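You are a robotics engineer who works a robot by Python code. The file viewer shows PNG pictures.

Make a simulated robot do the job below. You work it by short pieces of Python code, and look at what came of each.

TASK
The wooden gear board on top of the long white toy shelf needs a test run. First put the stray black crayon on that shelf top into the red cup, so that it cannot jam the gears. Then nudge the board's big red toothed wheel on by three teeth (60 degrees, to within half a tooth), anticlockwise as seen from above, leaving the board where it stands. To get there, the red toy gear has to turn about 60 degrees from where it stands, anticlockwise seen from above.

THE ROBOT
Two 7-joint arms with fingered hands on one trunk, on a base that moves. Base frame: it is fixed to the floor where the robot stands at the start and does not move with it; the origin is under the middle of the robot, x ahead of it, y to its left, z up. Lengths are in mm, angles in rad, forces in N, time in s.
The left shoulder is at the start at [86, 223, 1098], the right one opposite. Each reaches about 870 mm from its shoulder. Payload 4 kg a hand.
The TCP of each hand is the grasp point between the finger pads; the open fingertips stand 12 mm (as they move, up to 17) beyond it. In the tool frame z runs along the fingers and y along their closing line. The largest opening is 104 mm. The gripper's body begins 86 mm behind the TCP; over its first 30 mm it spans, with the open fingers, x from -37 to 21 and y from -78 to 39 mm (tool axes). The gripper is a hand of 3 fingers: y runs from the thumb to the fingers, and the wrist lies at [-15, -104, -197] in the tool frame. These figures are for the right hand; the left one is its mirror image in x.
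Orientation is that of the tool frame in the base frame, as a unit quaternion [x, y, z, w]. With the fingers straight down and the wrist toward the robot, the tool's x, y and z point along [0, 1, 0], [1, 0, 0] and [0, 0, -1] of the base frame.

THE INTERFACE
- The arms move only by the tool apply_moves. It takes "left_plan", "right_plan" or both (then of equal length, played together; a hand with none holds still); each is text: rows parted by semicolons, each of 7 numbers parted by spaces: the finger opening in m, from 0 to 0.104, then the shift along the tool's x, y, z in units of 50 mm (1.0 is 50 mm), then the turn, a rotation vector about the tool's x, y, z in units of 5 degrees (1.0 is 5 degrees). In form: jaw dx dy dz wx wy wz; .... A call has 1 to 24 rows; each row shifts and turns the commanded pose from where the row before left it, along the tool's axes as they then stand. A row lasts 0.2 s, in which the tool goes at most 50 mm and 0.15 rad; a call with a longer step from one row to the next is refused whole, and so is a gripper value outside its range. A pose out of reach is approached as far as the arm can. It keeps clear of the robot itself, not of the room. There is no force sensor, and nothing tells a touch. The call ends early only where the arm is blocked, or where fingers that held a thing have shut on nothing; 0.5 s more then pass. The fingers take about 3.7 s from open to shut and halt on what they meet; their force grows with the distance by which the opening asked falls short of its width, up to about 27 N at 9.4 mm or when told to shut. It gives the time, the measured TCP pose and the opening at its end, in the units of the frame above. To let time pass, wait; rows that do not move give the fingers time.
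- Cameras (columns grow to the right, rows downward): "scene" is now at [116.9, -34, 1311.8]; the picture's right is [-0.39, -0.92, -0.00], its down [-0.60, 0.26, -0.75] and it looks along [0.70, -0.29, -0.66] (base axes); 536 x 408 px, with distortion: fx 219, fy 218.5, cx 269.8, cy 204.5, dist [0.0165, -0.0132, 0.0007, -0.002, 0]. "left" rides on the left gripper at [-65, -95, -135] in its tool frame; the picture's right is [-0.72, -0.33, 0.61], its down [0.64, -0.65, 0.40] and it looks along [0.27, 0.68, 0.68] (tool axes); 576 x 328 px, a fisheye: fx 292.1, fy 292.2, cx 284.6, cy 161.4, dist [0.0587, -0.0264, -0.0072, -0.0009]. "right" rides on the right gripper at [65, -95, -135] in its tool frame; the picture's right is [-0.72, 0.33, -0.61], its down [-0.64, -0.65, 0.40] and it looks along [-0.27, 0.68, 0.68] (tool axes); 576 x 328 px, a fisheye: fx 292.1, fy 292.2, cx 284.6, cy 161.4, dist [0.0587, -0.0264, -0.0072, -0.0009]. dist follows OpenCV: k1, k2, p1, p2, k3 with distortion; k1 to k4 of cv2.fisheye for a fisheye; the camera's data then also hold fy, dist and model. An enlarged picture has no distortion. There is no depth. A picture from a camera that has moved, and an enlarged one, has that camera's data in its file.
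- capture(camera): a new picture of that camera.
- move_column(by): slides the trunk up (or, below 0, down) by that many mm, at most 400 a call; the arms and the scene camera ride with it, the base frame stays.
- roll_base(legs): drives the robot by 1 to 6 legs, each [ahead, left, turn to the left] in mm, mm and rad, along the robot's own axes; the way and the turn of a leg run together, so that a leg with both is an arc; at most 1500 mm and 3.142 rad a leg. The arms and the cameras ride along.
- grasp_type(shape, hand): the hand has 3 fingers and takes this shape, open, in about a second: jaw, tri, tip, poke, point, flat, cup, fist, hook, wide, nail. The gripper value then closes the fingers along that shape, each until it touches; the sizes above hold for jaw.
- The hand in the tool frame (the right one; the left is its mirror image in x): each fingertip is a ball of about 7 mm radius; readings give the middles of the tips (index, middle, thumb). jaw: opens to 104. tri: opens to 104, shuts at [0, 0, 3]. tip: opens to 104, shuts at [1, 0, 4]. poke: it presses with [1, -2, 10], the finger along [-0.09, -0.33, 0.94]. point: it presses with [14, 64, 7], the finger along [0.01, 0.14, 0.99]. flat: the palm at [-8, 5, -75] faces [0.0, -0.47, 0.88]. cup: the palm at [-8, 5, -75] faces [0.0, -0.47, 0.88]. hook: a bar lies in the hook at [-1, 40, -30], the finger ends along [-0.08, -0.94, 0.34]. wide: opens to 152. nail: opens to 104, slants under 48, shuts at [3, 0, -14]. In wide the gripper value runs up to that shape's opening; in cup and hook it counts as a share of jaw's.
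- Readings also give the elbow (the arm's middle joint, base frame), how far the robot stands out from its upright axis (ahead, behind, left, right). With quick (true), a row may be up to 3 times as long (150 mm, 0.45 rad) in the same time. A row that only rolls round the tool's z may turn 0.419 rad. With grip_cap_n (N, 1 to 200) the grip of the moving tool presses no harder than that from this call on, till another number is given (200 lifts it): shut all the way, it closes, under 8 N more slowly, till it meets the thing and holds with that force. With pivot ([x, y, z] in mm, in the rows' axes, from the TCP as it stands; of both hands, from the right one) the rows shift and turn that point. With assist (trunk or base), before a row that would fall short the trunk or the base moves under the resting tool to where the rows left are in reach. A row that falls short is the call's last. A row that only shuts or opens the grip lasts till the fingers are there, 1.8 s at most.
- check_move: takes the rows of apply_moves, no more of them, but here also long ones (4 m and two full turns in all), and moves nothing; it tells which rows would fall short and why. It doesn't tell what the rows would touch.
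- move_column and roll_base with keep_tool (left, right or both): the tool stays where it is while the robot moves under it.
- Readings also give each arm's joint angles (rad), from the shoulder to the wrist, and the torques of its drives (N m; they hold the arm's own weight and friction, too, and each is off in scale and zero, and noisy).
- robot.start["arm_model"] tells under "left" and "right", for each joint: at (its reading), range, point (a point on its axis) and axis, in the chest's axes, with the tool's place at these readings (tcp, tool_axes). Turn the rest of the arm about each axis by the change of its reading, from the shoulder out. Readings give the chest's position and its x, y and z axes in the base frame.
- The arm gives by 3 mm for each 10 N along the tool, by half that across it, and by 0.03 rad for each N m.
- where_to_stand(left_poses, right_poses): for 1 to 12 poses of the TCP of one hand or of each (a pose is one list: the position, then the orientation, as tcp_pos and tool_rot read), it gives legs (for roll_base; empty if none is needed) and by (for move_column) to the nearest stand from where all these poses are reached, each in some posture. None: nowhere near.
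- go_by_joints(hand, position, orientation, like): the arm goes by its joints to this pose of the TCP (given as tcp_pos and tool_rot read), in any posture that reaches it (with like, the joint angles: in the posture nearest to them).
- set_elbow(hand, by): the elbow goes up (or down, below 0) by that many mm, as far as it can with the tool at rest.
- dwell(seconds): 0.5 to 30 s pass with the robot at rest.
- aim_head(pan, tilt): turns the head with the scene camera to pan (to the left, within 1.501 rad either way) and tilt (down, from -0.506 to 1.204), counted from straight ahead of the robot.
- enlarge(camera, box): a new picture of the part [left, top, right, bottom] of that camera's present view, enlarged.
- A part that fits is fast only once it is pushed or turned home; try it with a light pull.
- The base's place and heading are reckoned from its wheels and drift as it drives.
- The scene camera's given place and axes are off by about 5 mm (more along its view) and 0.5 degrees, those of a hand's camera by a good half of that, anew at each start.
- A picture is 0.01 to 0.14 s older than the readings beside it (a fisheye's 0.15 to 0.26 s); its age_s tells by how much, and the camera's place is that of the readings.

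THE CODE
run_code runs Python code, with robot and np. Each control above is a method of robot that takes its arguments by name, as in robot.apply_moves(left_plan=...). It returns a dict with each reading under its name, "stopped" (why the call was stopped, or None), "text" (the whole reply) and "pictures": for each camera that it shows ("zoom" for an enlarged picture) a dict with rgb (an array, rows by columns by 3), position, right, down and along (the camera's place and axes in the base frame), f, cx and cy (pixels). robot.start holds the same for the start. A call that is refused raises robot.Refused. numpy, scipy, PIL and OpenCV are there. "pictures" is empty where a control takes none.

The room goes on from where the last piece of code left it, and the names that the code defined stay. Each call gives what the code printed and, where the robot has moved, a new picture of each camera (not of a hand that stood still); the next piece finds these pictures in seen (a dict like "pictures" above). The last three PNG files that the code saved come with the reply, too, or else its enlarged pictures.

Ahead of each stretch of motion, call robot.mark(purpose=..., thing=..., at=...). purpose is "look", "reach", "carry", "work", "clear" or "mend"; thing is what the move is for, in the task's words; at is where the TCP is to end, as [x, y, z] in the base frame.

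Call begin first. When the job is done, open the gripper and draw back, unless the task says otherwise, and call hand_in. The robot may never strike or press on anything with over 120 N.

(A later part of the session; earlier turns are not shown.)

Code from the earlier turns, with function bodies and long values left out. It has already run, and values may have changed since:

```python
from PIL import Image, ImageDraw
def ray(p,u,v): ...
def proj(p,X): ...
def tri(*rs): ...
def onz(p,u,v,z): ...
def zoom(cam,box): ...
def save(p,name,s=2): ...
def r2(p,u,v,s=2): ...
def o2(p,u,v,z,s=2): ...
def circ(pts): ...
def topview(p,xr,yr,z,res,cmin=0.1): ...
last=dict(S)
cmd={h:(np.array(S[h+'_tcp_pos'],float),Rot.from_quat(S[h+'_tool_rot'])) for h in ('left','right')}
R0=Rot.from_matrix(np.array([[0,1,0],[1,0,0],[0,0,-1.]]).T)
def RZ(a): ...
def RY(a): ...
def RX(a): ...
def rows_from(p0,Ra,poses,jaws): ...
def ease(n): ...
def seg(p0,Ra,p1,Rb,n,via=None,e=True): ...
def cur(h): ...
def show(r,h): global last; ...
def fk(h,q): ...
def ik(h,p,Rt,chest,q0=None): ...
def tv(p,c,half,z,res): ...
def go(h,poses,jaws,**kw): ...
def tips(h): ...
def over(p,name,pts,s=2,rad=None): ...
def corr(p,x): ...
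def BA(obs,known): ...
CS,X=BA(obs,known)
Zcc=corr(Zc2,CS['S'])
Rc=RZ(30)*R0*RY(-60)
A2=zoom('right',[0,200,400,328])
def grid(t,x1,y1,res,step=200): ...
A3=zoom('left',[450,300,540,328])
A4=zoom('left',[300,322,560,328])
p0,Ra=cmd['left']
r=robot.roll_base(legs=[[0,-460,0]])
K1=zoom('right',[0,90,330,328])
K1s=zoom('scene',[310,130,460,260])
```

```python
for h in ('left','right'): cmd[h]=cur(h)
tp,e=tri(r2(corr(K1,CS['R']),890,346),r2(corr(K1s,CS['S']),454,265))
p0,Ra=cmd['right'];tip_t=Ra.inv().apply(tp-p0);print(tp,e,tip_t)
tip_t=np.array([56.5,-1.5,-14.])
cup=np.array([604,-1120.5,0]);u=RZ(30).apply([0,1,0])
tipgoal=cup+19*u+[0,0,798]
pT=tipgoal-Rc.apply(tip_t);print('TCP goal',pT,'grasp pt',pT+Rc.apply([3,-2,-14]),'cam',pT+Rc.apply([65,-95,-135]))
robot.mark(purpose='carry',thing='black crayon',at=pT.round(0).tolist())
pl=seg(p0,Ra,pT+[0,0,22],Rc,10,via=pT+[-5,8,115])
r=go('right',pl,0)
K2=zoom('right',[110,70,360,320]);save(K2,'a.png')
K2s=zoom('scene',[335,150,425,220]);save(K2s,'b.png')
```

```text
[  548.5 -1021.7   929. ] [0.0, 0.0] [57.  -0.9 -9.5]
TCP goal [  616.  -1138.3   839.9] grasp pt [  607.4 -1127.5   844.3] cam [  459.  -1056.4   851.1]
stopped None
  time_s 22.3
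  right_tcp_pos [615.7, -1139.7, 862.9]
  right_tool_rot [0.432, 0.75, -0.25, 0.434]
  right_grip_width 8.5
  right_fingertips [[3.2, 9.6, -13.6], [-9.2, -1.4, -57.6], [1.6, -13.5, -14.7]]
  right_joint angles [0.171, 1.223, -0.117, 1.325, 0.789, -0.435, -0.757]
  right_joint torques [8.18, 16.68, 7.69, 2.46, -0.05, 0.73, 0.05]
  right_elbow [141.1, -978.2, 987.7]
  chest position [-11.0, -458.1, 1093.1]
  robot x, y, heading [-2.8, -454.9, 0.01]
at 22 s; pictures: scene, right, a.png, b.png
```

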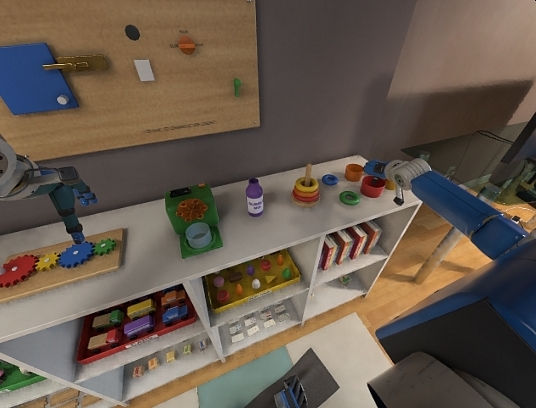

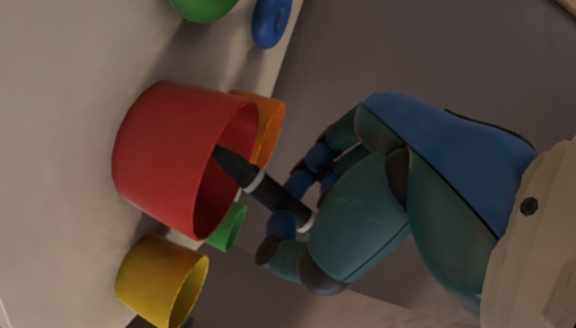

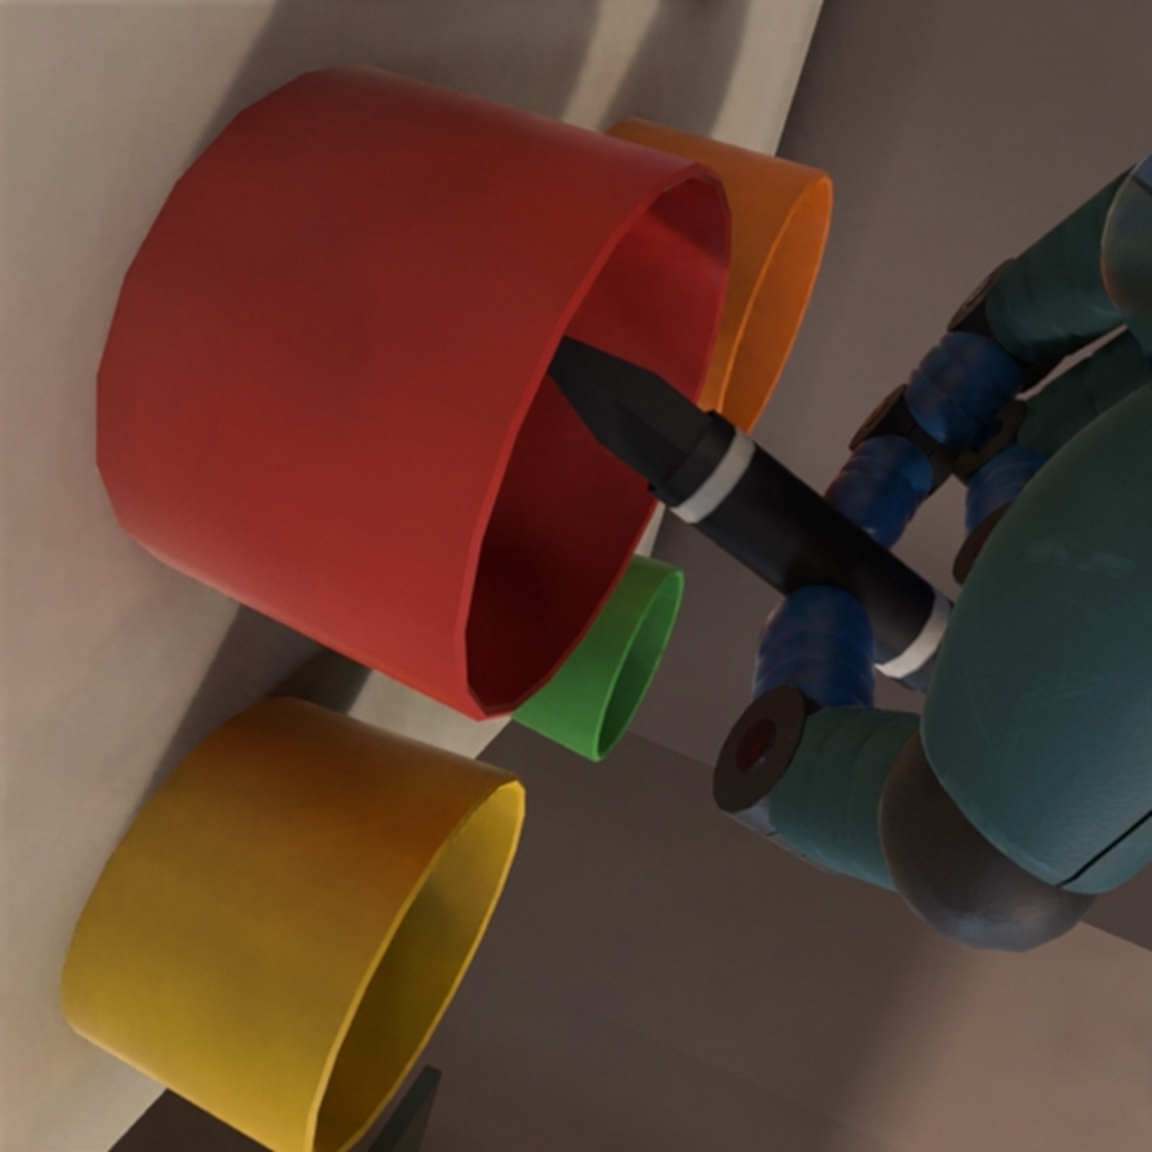

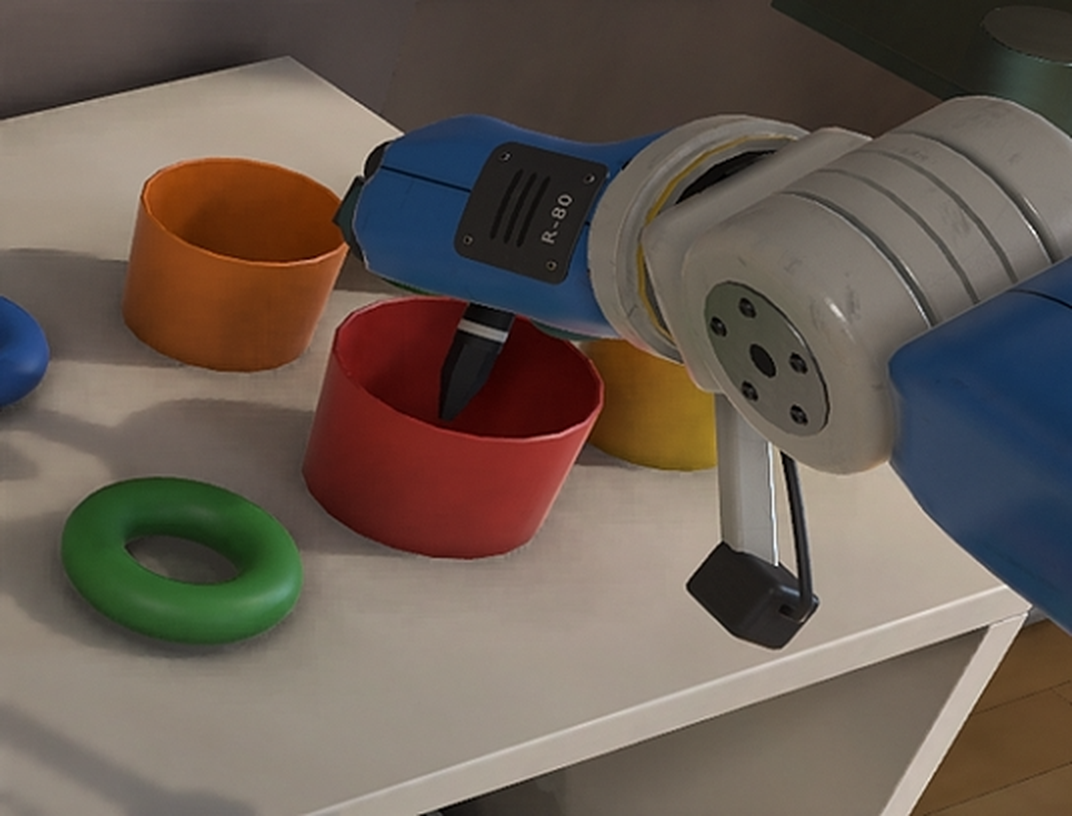

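```python
p0,Ra=cmd['right']
pl=seg(p0,Ra,p0+[0,0.5,-24],Rc,4)
r=go('right',pl,0)
robot.mark(purpose='clear',thing='black crayon',at=[500,-1030,960])
r=go('right',[pl[-1]]*2,26)
K3=zoom('right',[140,70,390,320]);save(K3,'a.png')
K3s=zoom('scene',[335,150,425,220]);save(K3s,'b.png')
```

```text
stopped None
  time_s 23.5
  right_tcp_pos [614.7, -1138.0, 838.5]
  right_tool_rot [0.432, 0.75, -0.25, 0.434]
  right_grip_width 8.5
  right_fingertips [[3.2, 9.6, -13.6], [-9.2, -1.4, -57.6], [1.6, -13.5, -14.7]]
  right_joint angles [0.166, 1.183, -0.127, 1.299, 0.752, -0.4, -0.756]
  right_joint torques [8.37, 16.15, 7.96, 2.87, -0.1, 0.73, 0.09]
  right_elbow [140.3, -970.7, 974.1]
  chest position [-10.9, -458.1, 1093.1]
  robot x, y, heading [-2.8, -454.9, 0.01]
stopped None
  time_s 24.7
  right_tcp_pos [614.6, -1137.9, 838.7]
  right_tool_rot [0.433, 0.75, -0.25, 0.433]
  right_grip_width 27.5
  right_fingertips [[2.0, 21.1, -14.6], [-8.5, -2.5, -49.4], [1.8, -20.7, -14.9]]
  right_joint angles [0.166, 1.183, -0.127, 1.299, 0.754, -0.4, -0.757]
  right_joint torques [8.54, 16.26, 7.89, 2.22, -0.09, 0.73, 0.06]
  right_elbow [140.3, -970.7, 974.1]
  chest position [-10.9, -458.1, 1093.1]
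  robot x, y, heading [-2.8, -454.9, 0.01]
at 25 s; pictures: scene, right, a.png, b.png
```

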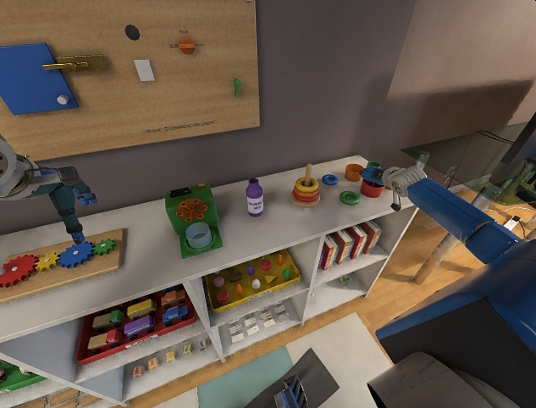

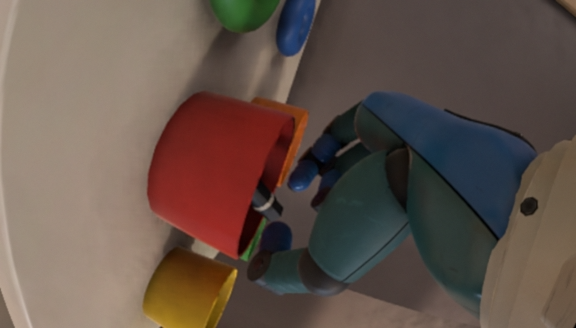

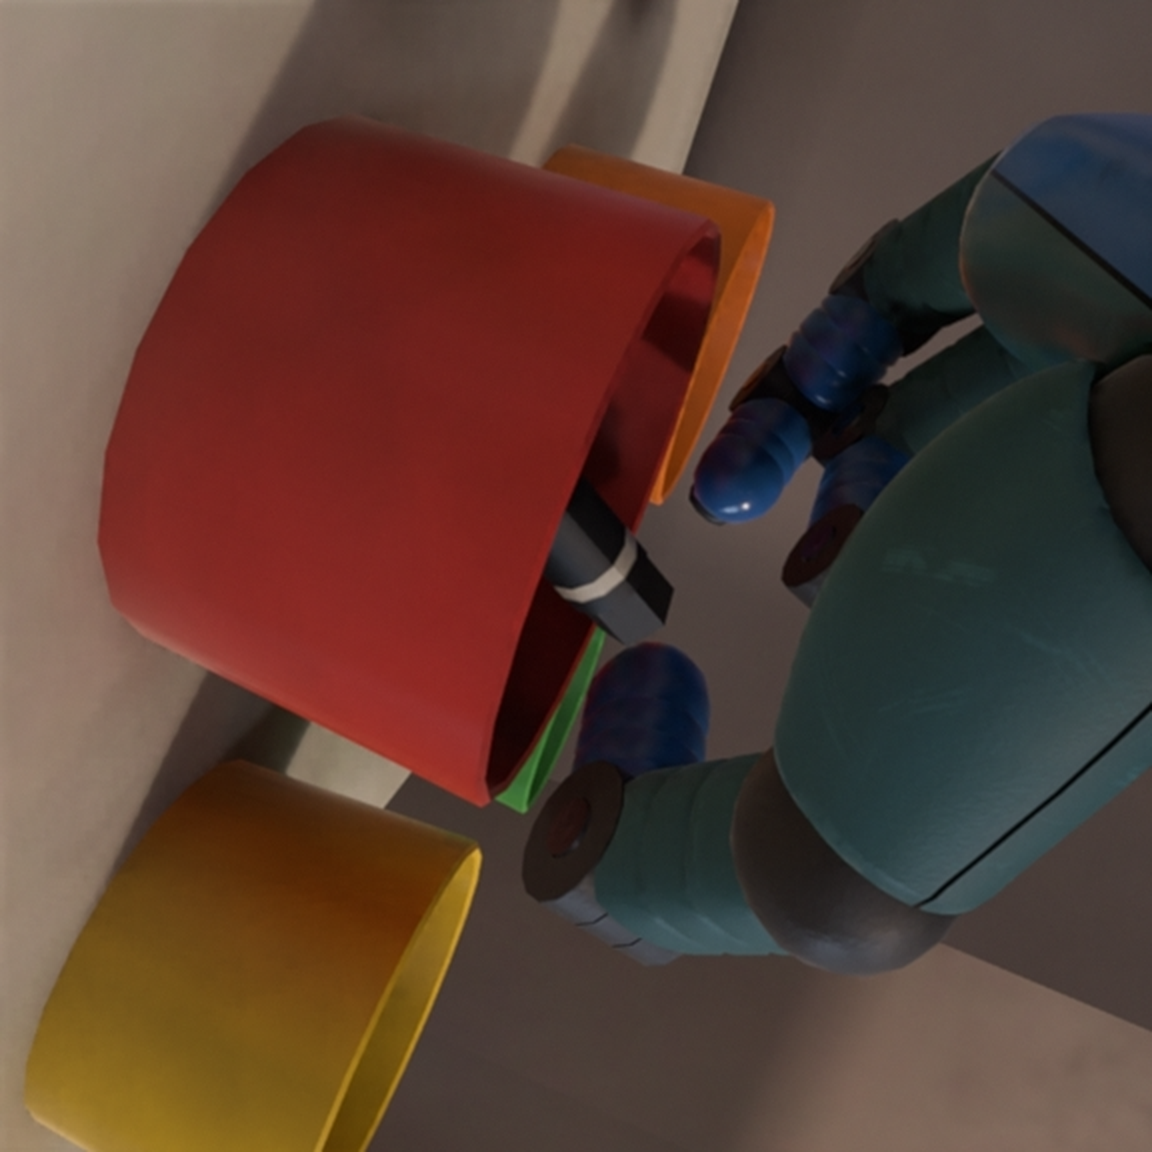

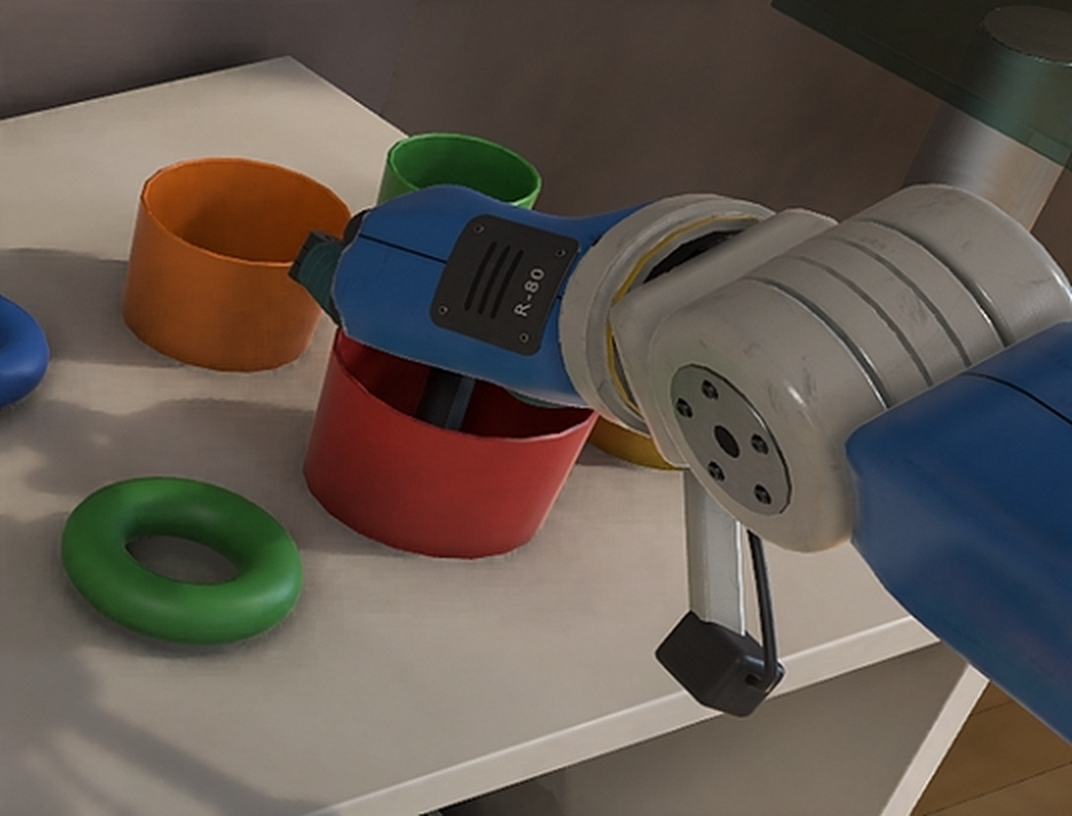

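```python
p0,Ra=cmd['right']
robot.mark(purpose='clear',thing='black crayon',at=[500,-1030,970])
pl=seg(p0,Ra,[500,-1030,970],Rc,12,via=p0+[-20,30,100])
r=go('right',pl,[26,26]+[104]*10)
K4=zoom('right',[20,140,220,328]);save(K4,'a.png')
K4s=zoom('scene',[335,150,425,220]);save(K4s,'b.png')
B2s=zoom('scene',[0,215,130,315]);save(B2s,'c.png')
```

```text
stopped None
  time_s 28.2
  right_tcp_pos [499.4, -1030.8, 970.0]
  right_tool_rot [0.433, 0.75, -0.25, 0.433]
  right_grip_width 95.0
  right_fingertips [[-0.4, 57.3, 2.9], [-9.9, -4.2, -46.9], [0.6, -58.9, 1.1]]
  right_joint angles [-0.389, 1.272, 0.49, 2.073, 0.658, -0.855, -0.443]
  right_joint torques [4.21, 12.03, 8.29, 1.64, -0.52, 0.58, 0.08]
  right_elbow [26.6, -989.8, 1015.0]
  chest position [-10.4, -457.4, 1093.3]
  robot x, y, heading [-2.8, -454.9, 0.01]
at 29 s; pictures: scene, right, a.png, b.png, c.png
```

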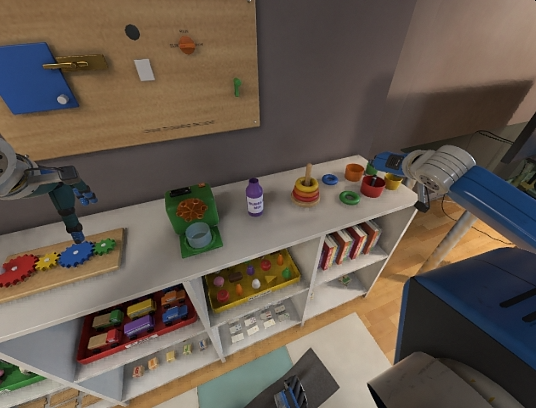

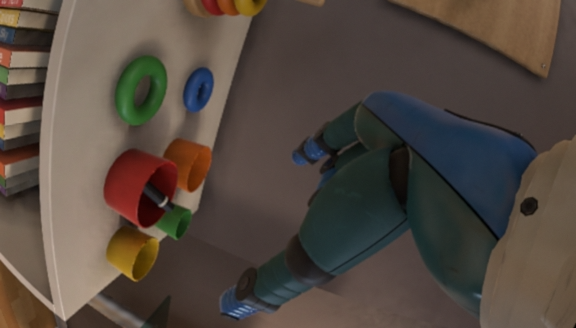

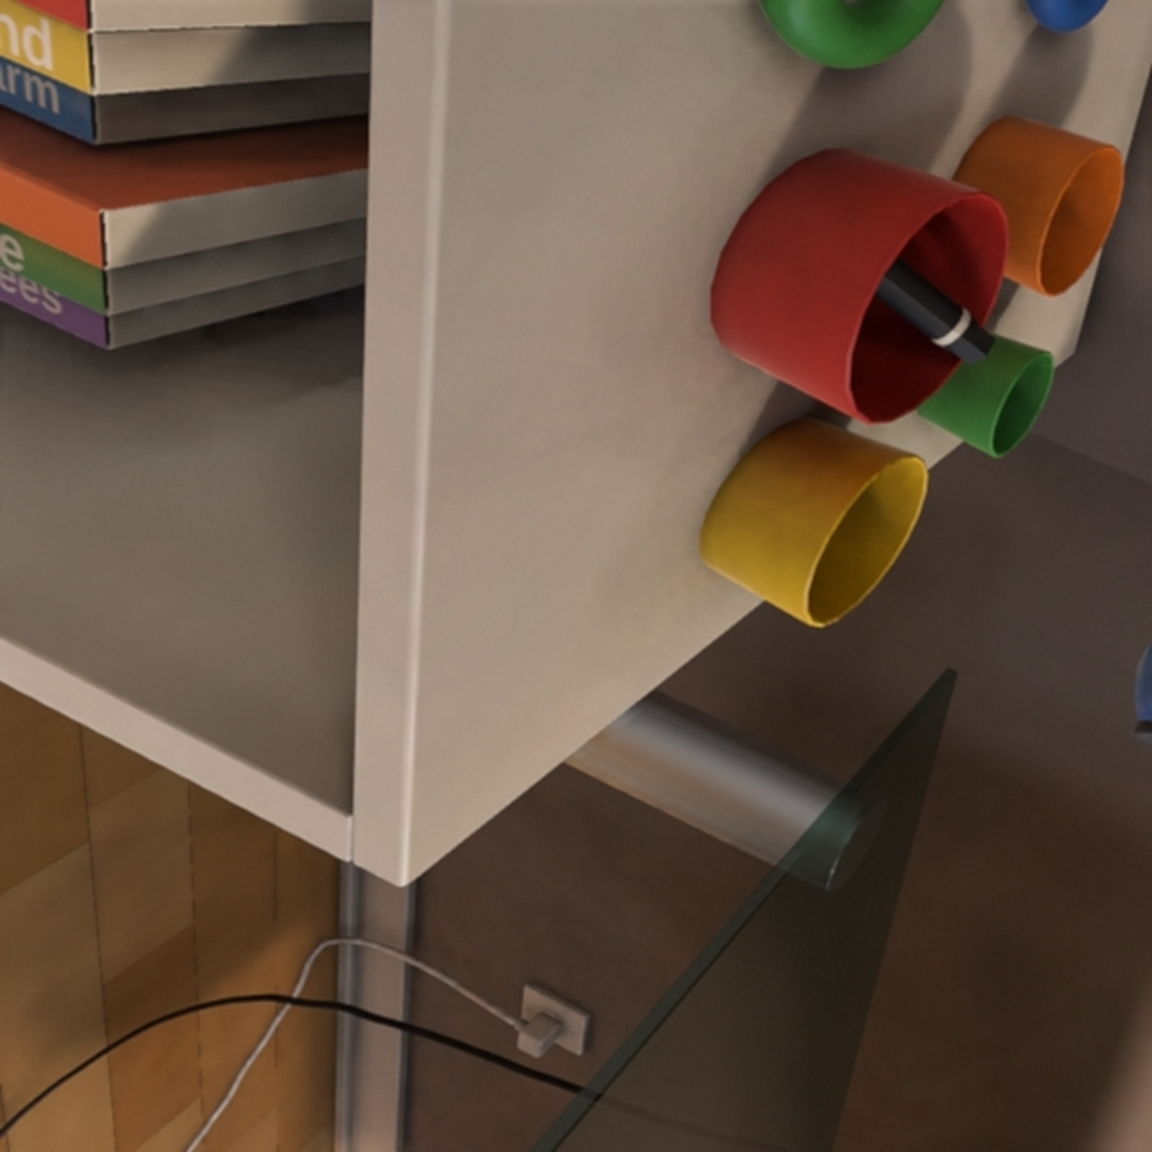

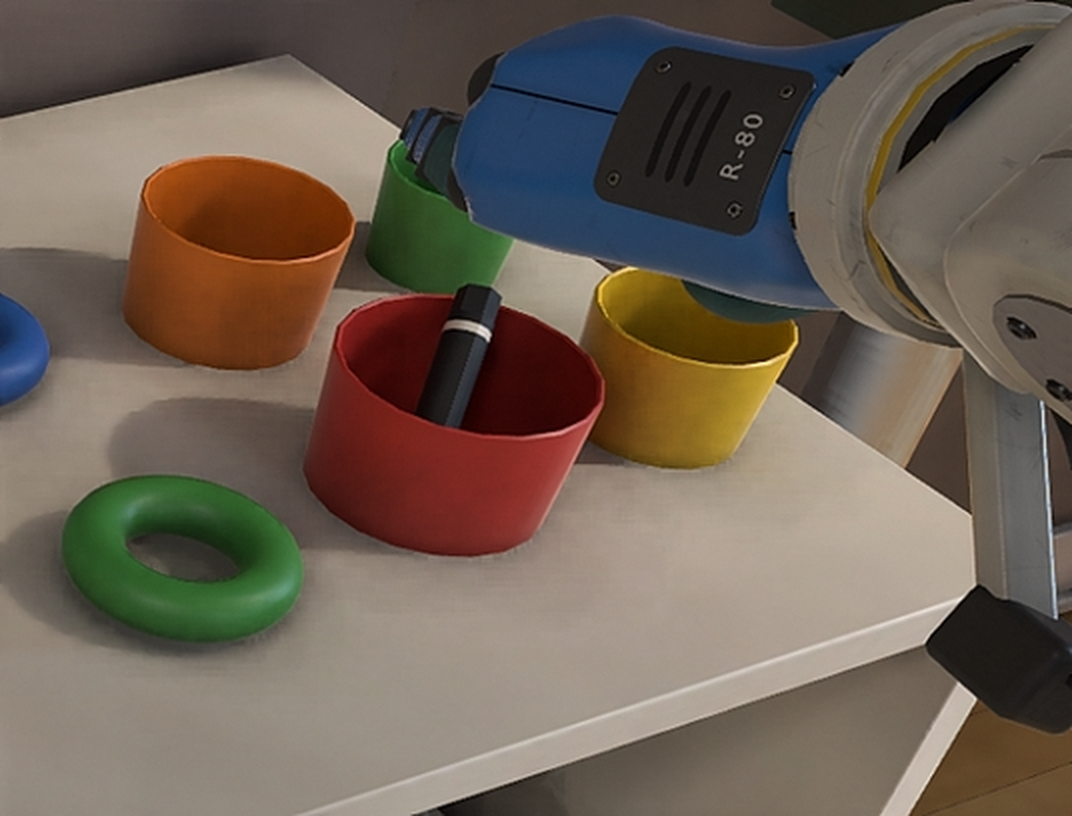

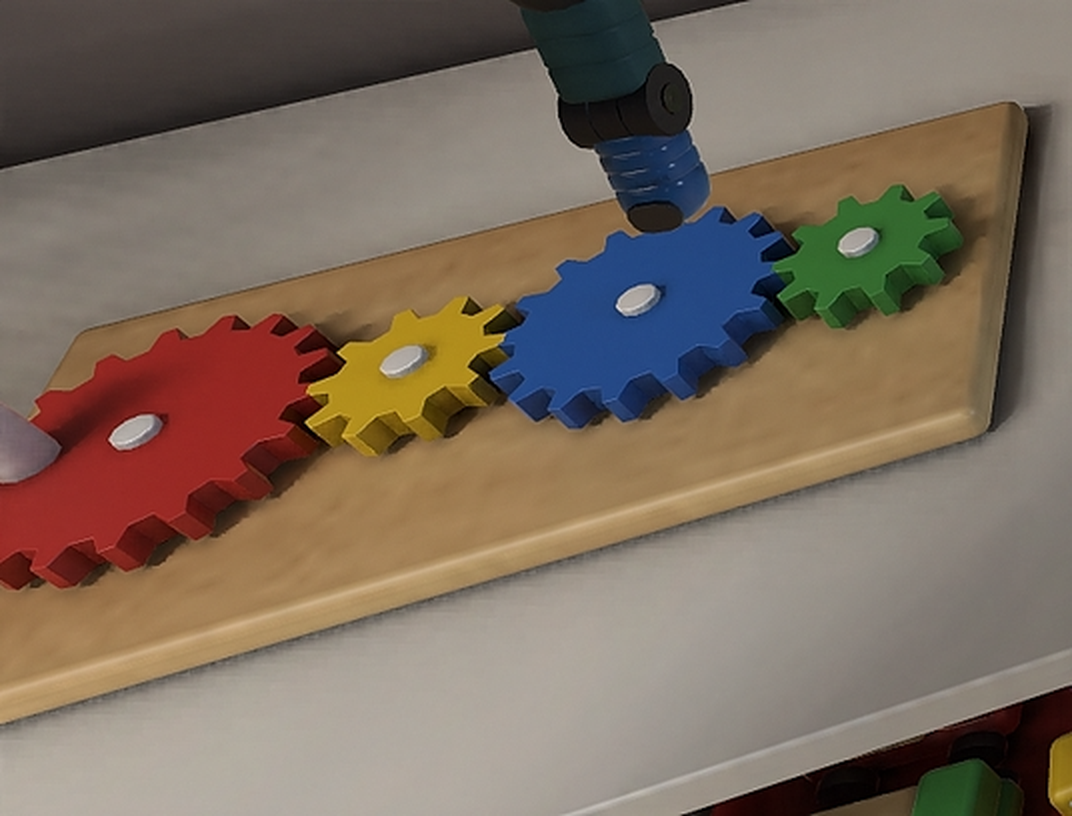

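```python
robot.mark(purpose='look',thing='red toothed wheel',at=cur('left')[0].round(0).tolist())
r=robot.aim_head(pan=0.45,tilt=0.68); show(r,'left')
sc=robot.capture(camera='scene')['pictures']['scene']
uv=proj(sc,[674,-70,810])[0];print(uv)
M1s=zoom('scene',[int(uv[0]-55),int(uv[1]-42),int(uv[0]+55),int(uv[1]+42)]);save(M1s,'a.png')
M1l=zoom('left',[170,160,380,328]);save(M1l,'b.png')
for k,uv in {'redax':(134,429),'yel':(403,359),'blue':(637,298),'green':(858,240)}.items(): print(k,o2(corr(B2s,CS['S']),*uv,812),X[k])
```

```text
stopped None
  time_s 30.9
  left_tcp_pos [552.5, -267.4, 1003.9]
  left_tool_rot [0.704, 0.71, 0.003, 0.0]
  left_grip_width 103.7
  left_fingertips [[-5.8, 58.0, 2.8], [11.7, 59.3, 3.8], [0.3, -59.0, 1.9]]
  left_joint angles [0.85, 0.681, -0.227, 2.032, 0.714, -1.983, 0.707]
  left_joint torques [14.87, 8.74, 2.54, 3.95, -0.52, 0.46, 0.07]
  left_elbow [328.0, -72.1, 961.3]
  chest position [-10.5, -457.4, 1093.3]
  robot x, y, heading [-2.8, -454.9, 0.01]
[252.  201.3]
redax [672.7   6.8 812. ] [674.9   2.  811.9]
yel [672.  -65.7 812. ] [674.  -70.  812.2]
blue [ 671.4 -132.9  812. ] [ 674.4 -137.3  811.3]
green [ 671.  -200.4  812. ] [ 673.4 -204.6  811.8]
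at 32 s; pictures: scene, a.png, b.png
```

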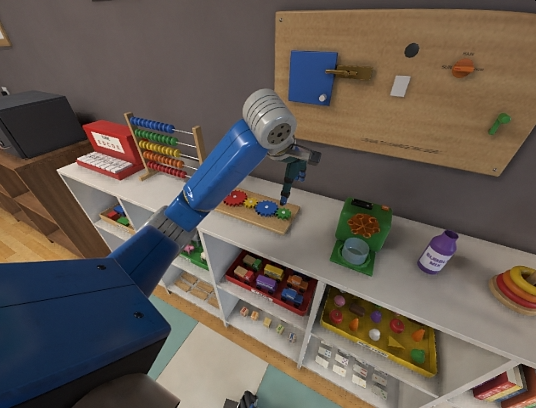

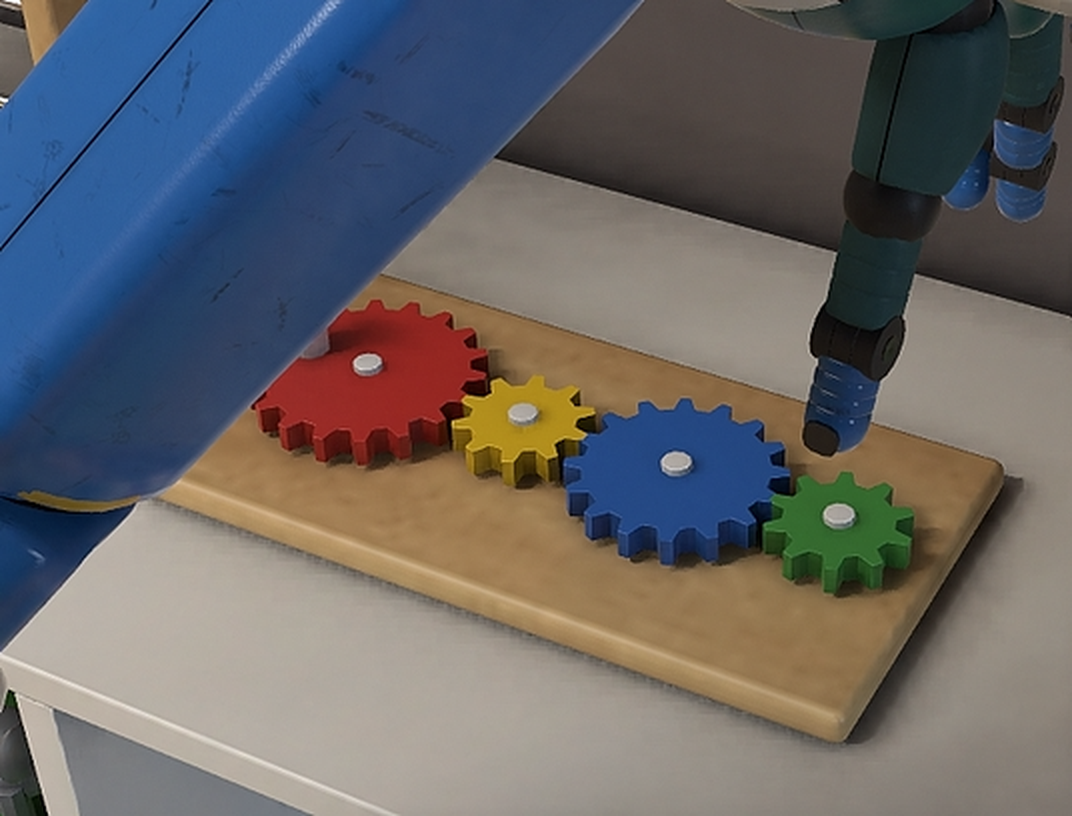

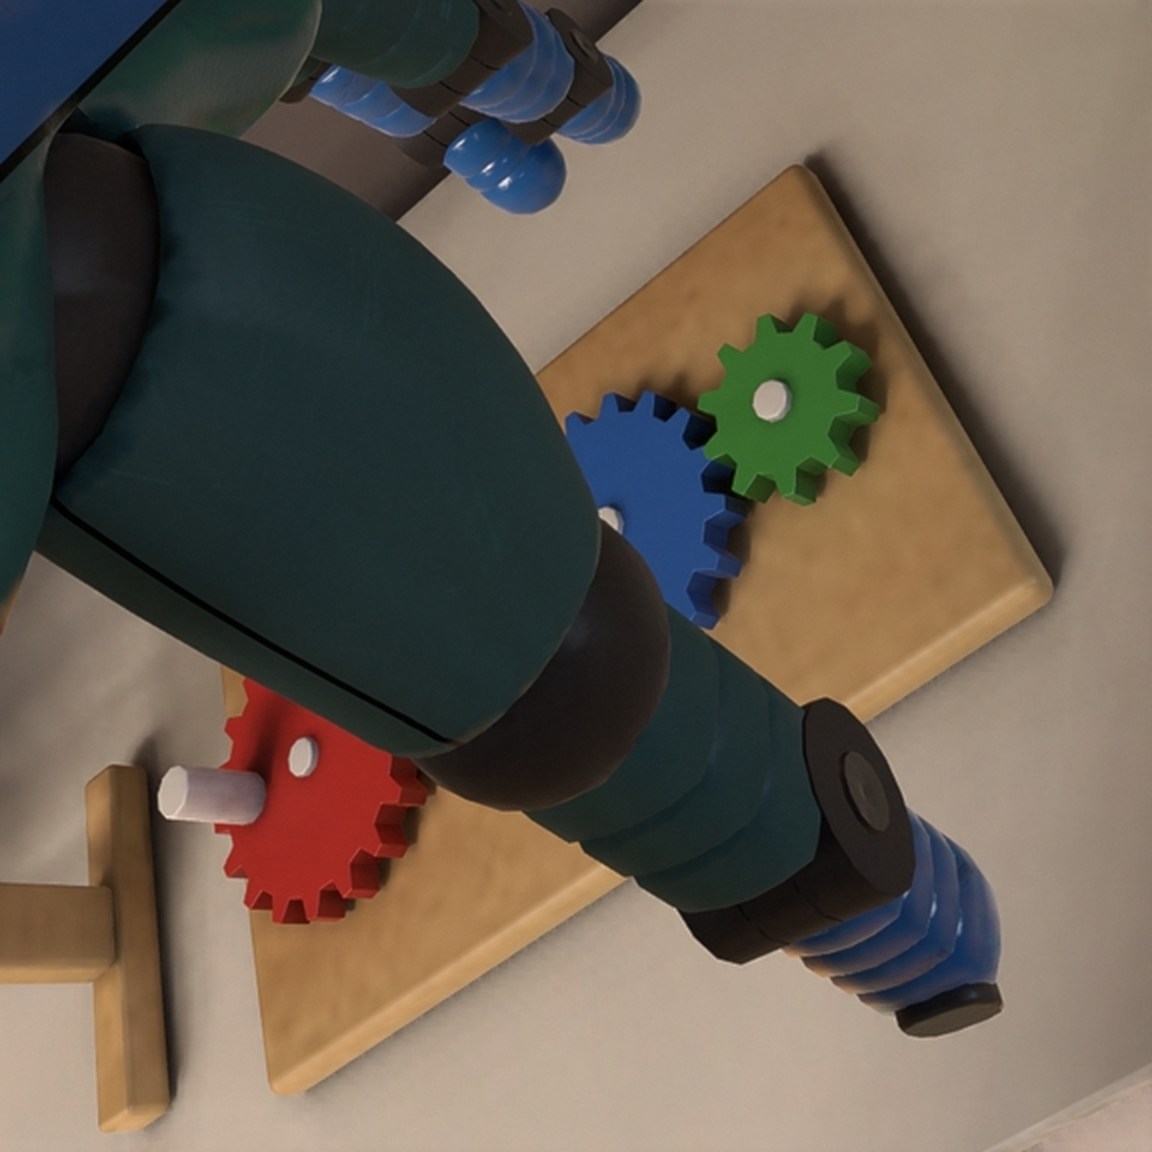

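```python
a=corr(M1s,CS['S']);b=corr(M1l,CS['L'])
print('axle',o2(a,368,362,812),o2(b,301,757,812),'green',o2(a,839,514,812),o2(b,769,399,812),'peg',o2(b,173,793,842.3))
robot.mark(purpose='reach',thing='red toothed wheel',at=[693,33,834])
r=robot.grasp_type(shape='poke',hand='left'); show(r,'left')
ft=np.array(last['left_fingertips'][0])
Rl=RZ(25)*R0
cmd['left']=cur('left');p0,Ra=cmd['left']
pH=np.array([694,34,862])-Rl.apply(ft);print(pH)
pl=seg(p0,Ra,pH,Rl,14,via=[675,0,975])
txt=robot.check_move(left_plan=rows_from(p0,Ra,pl+seg(pH,Rl,pH-[0,0,34],Rl,2),104))['text'];print(txt)
if txt.startswith('every') and np.linalg.norm(ft-[-1.6,0,3.4])<8:
    r=go('left',pl,104)
    T=tips('left');print(T)
    N1=zoom('left',[200,110,418,328]);over(corr(N1,CS['L']),'a.png',T,rad=7)
    N1s=zoom('scene',[200,160,276,218]);over(corr(N1s,CS['S']),'b.png',T,rad=7)
    Image.fromarray(np.hstack([tv(corr(p,CS[c]),(672,7),62,810,0.25) for p,c in ((N1s,'S'),(N1,'L'))])).save('c.png')
```

```text
axle [671.3   6.2 812. ] [673.4   6.2 812. ] green [ 669.9 -200.2  812. ] [ 672.8 -200.7  812. ] peg [672.6  33.5 842.3]
stopped None
  time_s 33.2
  left_tcp_pos [552.4, -267.5, 1004.0]
  left_tool_rot [0.705, 0.71, 0.003, 0.0]
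  left_grip_width 0.1
  left_fingertips [[-1.7, 3.1, 4.2], [9.1, -3.4, -45.1], [-10.8, 1.0, -39.6]]
  left_joint angles [0.85, 0.681, -0.227, 2.032, 0.714, -1.983, 0.707]
  left_joint torques [13.99, 9.42, 2.6, 3.77, -0.48, 0.43, -0.03]
  left_elbow [328.0, -72.1, 961.3]
  chest position [-10.5, -457.4, 1093.3]
  robot x, y, heading [-2.8, -454.9, 0.01]
[690.5  34.2 866.2]
every row is in reach
left fingertips at the last pose, as now bent (base frame): [[694.0, 34.0, 825.0], [685.0, 42.0, 875.0], [695.0, 27.0, 869.0]]
stopped None
  time_s 37.4
  left_tcp_pos [691.2, 35.4, 863.1]
  left_tool_rot [0.536, 0.844, -0.001, -0.001]
  left_grip_width 0.1
  left_fingertips [[-2.5, 1.0, 2.8], [9.2, -4.2, -46.8], [-5.5, -3.3, -41.0]]
  left_joint angles [0.764, 0.89, -0.237, 1.129, 0.646, -1.278, 0.456]
  left_joint torques [16.18, 16.14, 2.72, 6.86, -0.34, 0.55, 0.04]
  left_elbow [290.7, -15.7, 977.2]
  chest position [-11.3, -457.5, 1094.0]
  robot x, y, heading [-2.8, -454.9, 0.01]
[[693.2  33.6 860.3]
 [683.6  42.  909.9]
 [690.7  29.  904.1]]
at 38 s; pictures: scene, left, a.png, b.png, c.png
```

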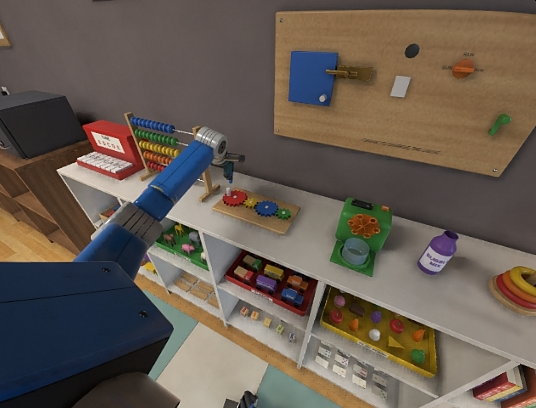

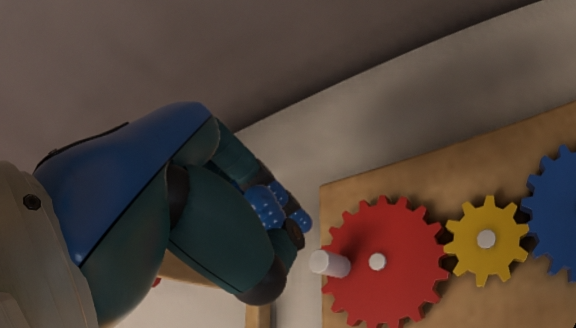

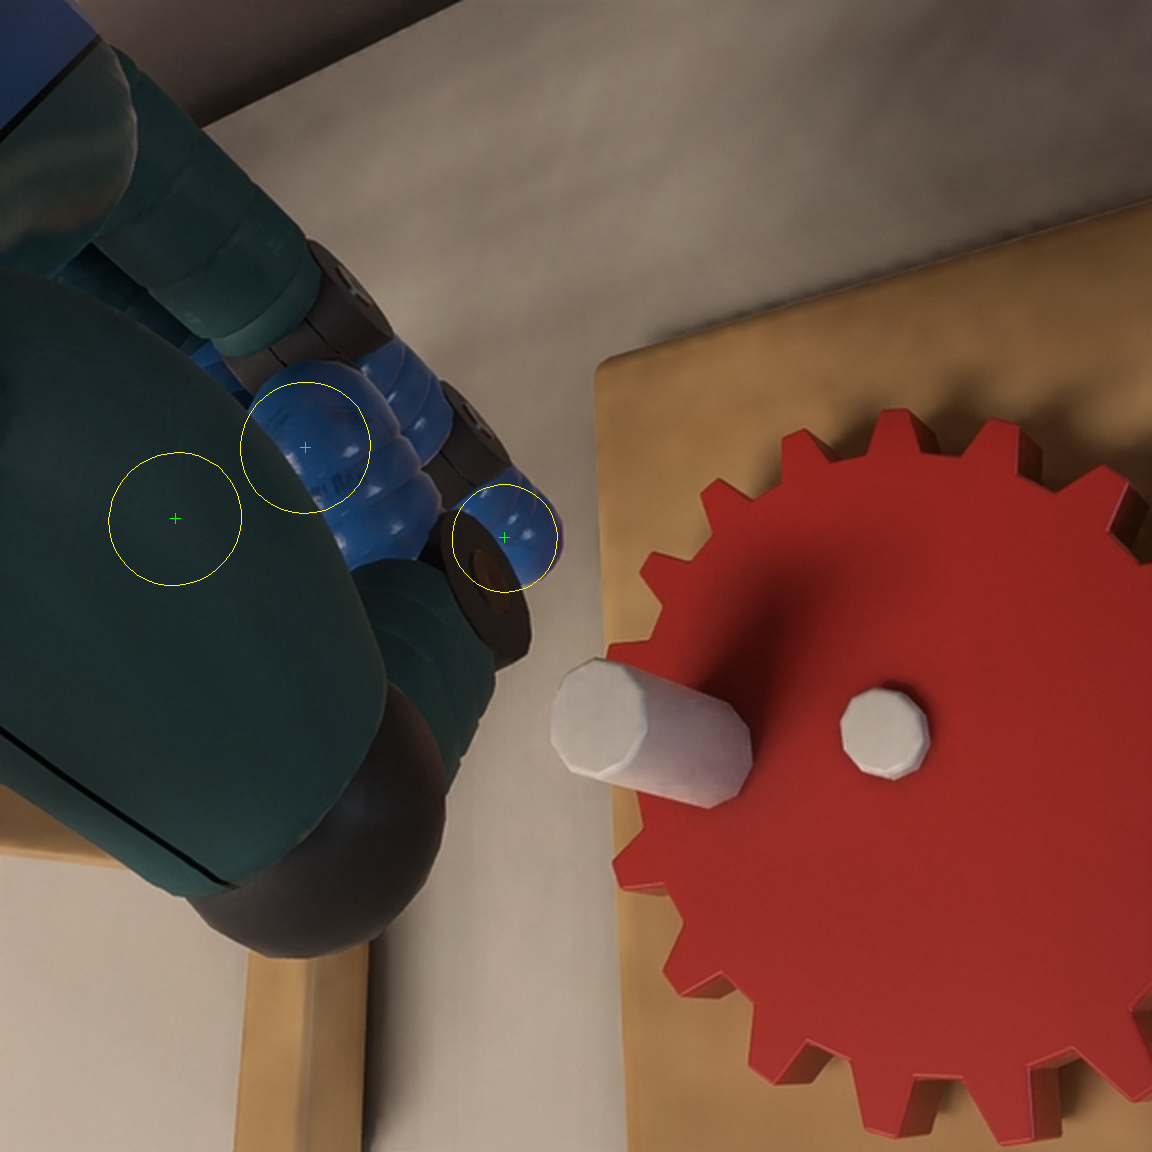

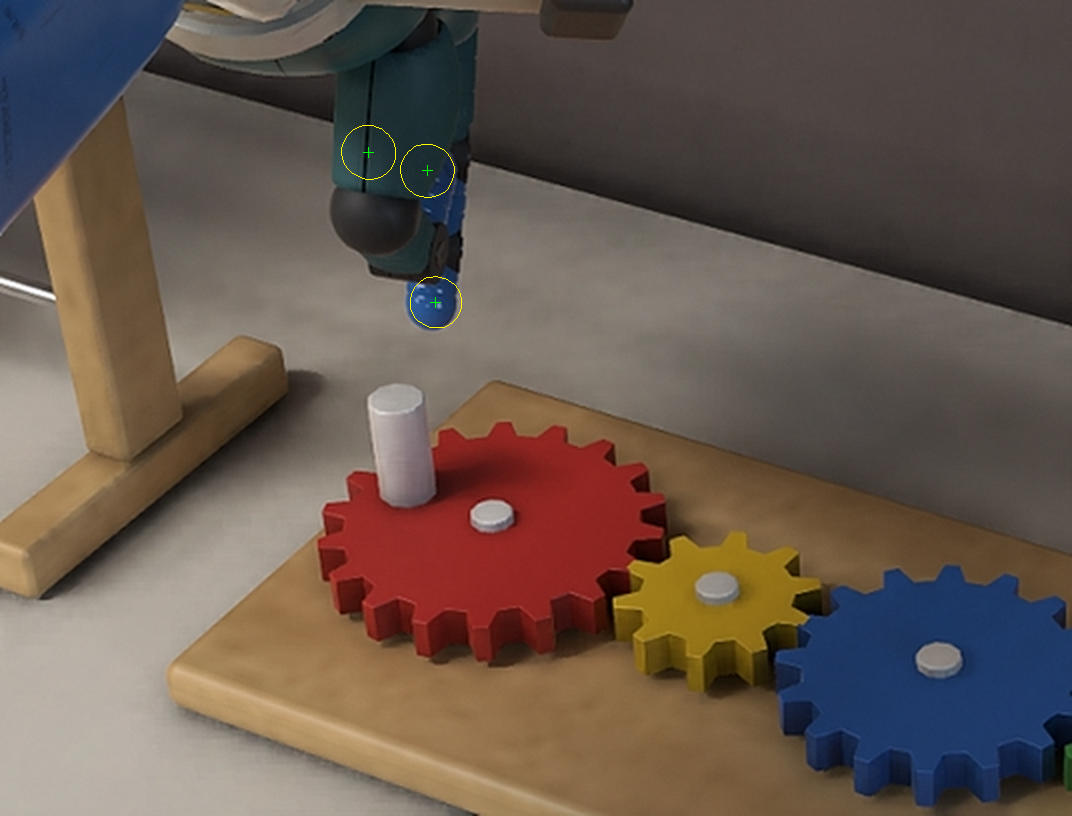

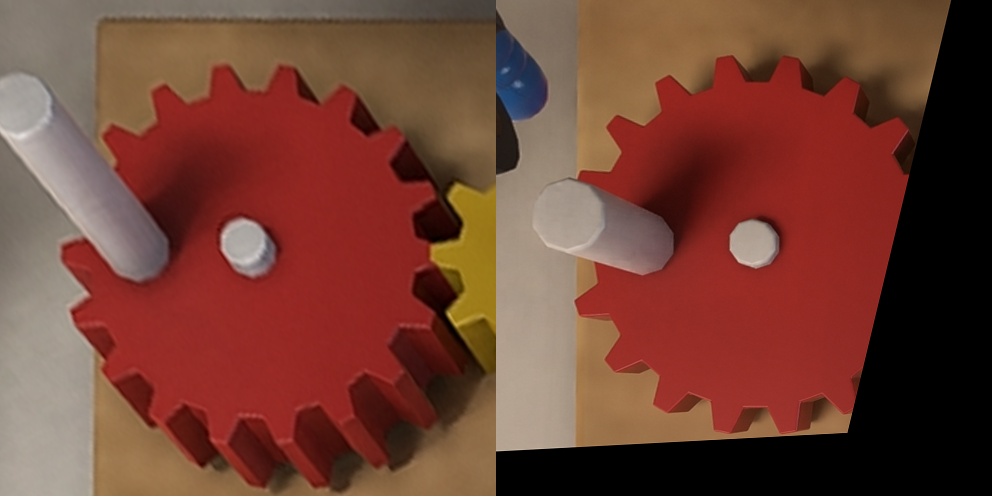

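```python
a=corr(N1s,CS['S']);b=corr(N1,CS['L'])
ax,e1=tri(r2(a,492,513),r2(b,882,730));pg,e2=tri(r2(a,397,398),r2(b,599,714));print(ax,e1,pg,e2)
axs=[o2(a,492,513,812),o2(b,882,730,812)];pgs=[o2(a,397,398,842.3),o2(b,599,714,842.3)]
for A_,P_ in zip(axs,pgs): print(A_,P_,np.degrees(np.arctan2(*(P_-A_)[[1,0]])),np.linalg.norm((P_-A_)[:2]))
C=np.mean(axs,0)[:2];print('centre',C)
ft=np.array(last['left_fingertips'][0])
off=cmd['left'][0]-T[0]   # commanded TCP minus measured fingertip
def fing(th,z=835.,gap=14.5):
    t=np.radians(th);return np.r_[C+27.8*np.array([np.cos(t),np.sin(t)])+gap*np.array([np.sin(t),-np.cos(t)]),z]
p0,Ra=cmd['left']
if abs(pg[2]-842.3)<4:
    pl=seg(p0,Ra,fing(90,gap=19)+off,Rl,5,via=p0+[0,0,-22])
    r=go('left',pl,104)
    robot.mark(purpose='work',thing='red toothed wheel',at=(fing(149)-Rl.apply(ft)).round(0).tolist())
    pl=[(fing(90,gap=16.7)+off,Rl)]+[(fing(th)+off,Rl) for th in list(np.linspace(90,143,14))+[146,148]]
    r=go('left',pl,104)
    T=tips('left');print(T[0],fing(148))
    N2=zoom('left',[240,90,478,328]);over(corr(N2,CS['L']),'a.png',T[:1],rad=7)
    N2s=zoom('scene',[200,160,276,218]);over(corr(N2s,CS['S']),'b.png',T[:1],rad=7)
    Image.fromarray(np.hstack([tv(corr(p,CS[c]),(672,7),62,810,0.25) for p,c in ((N2s,'S'),(N2,'L'))])).save('c.png')
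```

```text
[672.9   5.7 810.7] [1.3, 1.3] [673.6  34.1 839.6] [1.3, 1.3]
[671.2   6.  812. ] [670.7  33.2 842.3] 90.95387335077454 27.23060989461309
[673.2   4.  812. ] [673.3  31.1 842.3] 89.77483315750251 27.0726594223178
centre [672.2   5. ]
stopped None
  time_s 41.3
  left_tcp_pos [690.1, 32.7, 838.0]
  left_tool_rot [0.536, 0.844, -0.001, -0.001]
  left_grip_width 0.1
  left_fingertips [[-2.5, 1.0, 2.8], [9.2, -4.2, -46.8], [-5.5, -3.3, -41.0]]
  left_joint angles [0.73, 0.873, -0.241, 1.126, 0.63, -1.236, 0.464]
  left_joint torques [15.27, 15.79, 2.79, 7.25, -0.38, 0.57, 0.08]
  left_elbow [284.9, -17.0, 974.3]
  chest position [-11.4, -457.4, 1094.0]
  robot x, y, heading [-2.8, -454.9, 0.01]
stopped None
  time_s 45.2
  left_tcp_pos [654.9, 34.1, 838.4]
  left_tool_rot [0.536, 0.844, -0.001, -0.001]
  left_grip_width 0.1
  left_fingertips [[-2.0, -1.3, 2.3], [9.2, -4.2, -46.8], [-6.3, -3.6, -40.9]]
  left_joint angles [0.602, 0.927, -0.194, 1.312, 0.651, -1.288, 0.518]
  left_joint torques [14.35, 17.48, 3.17, 5.9, -0.26, 0.46, 0.0]
  left_elbow [252.6, 2.6, 960.1]
  chest position [-11.5, -457.3, 1094.0]
  robot x, y, heading [-2.8, -454.9, 0.01]
[654.6  31.7 836.1] [656.3  32.  835. ]
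at 46 s; pictures: scene, left, a.png, b.png, c.png
```

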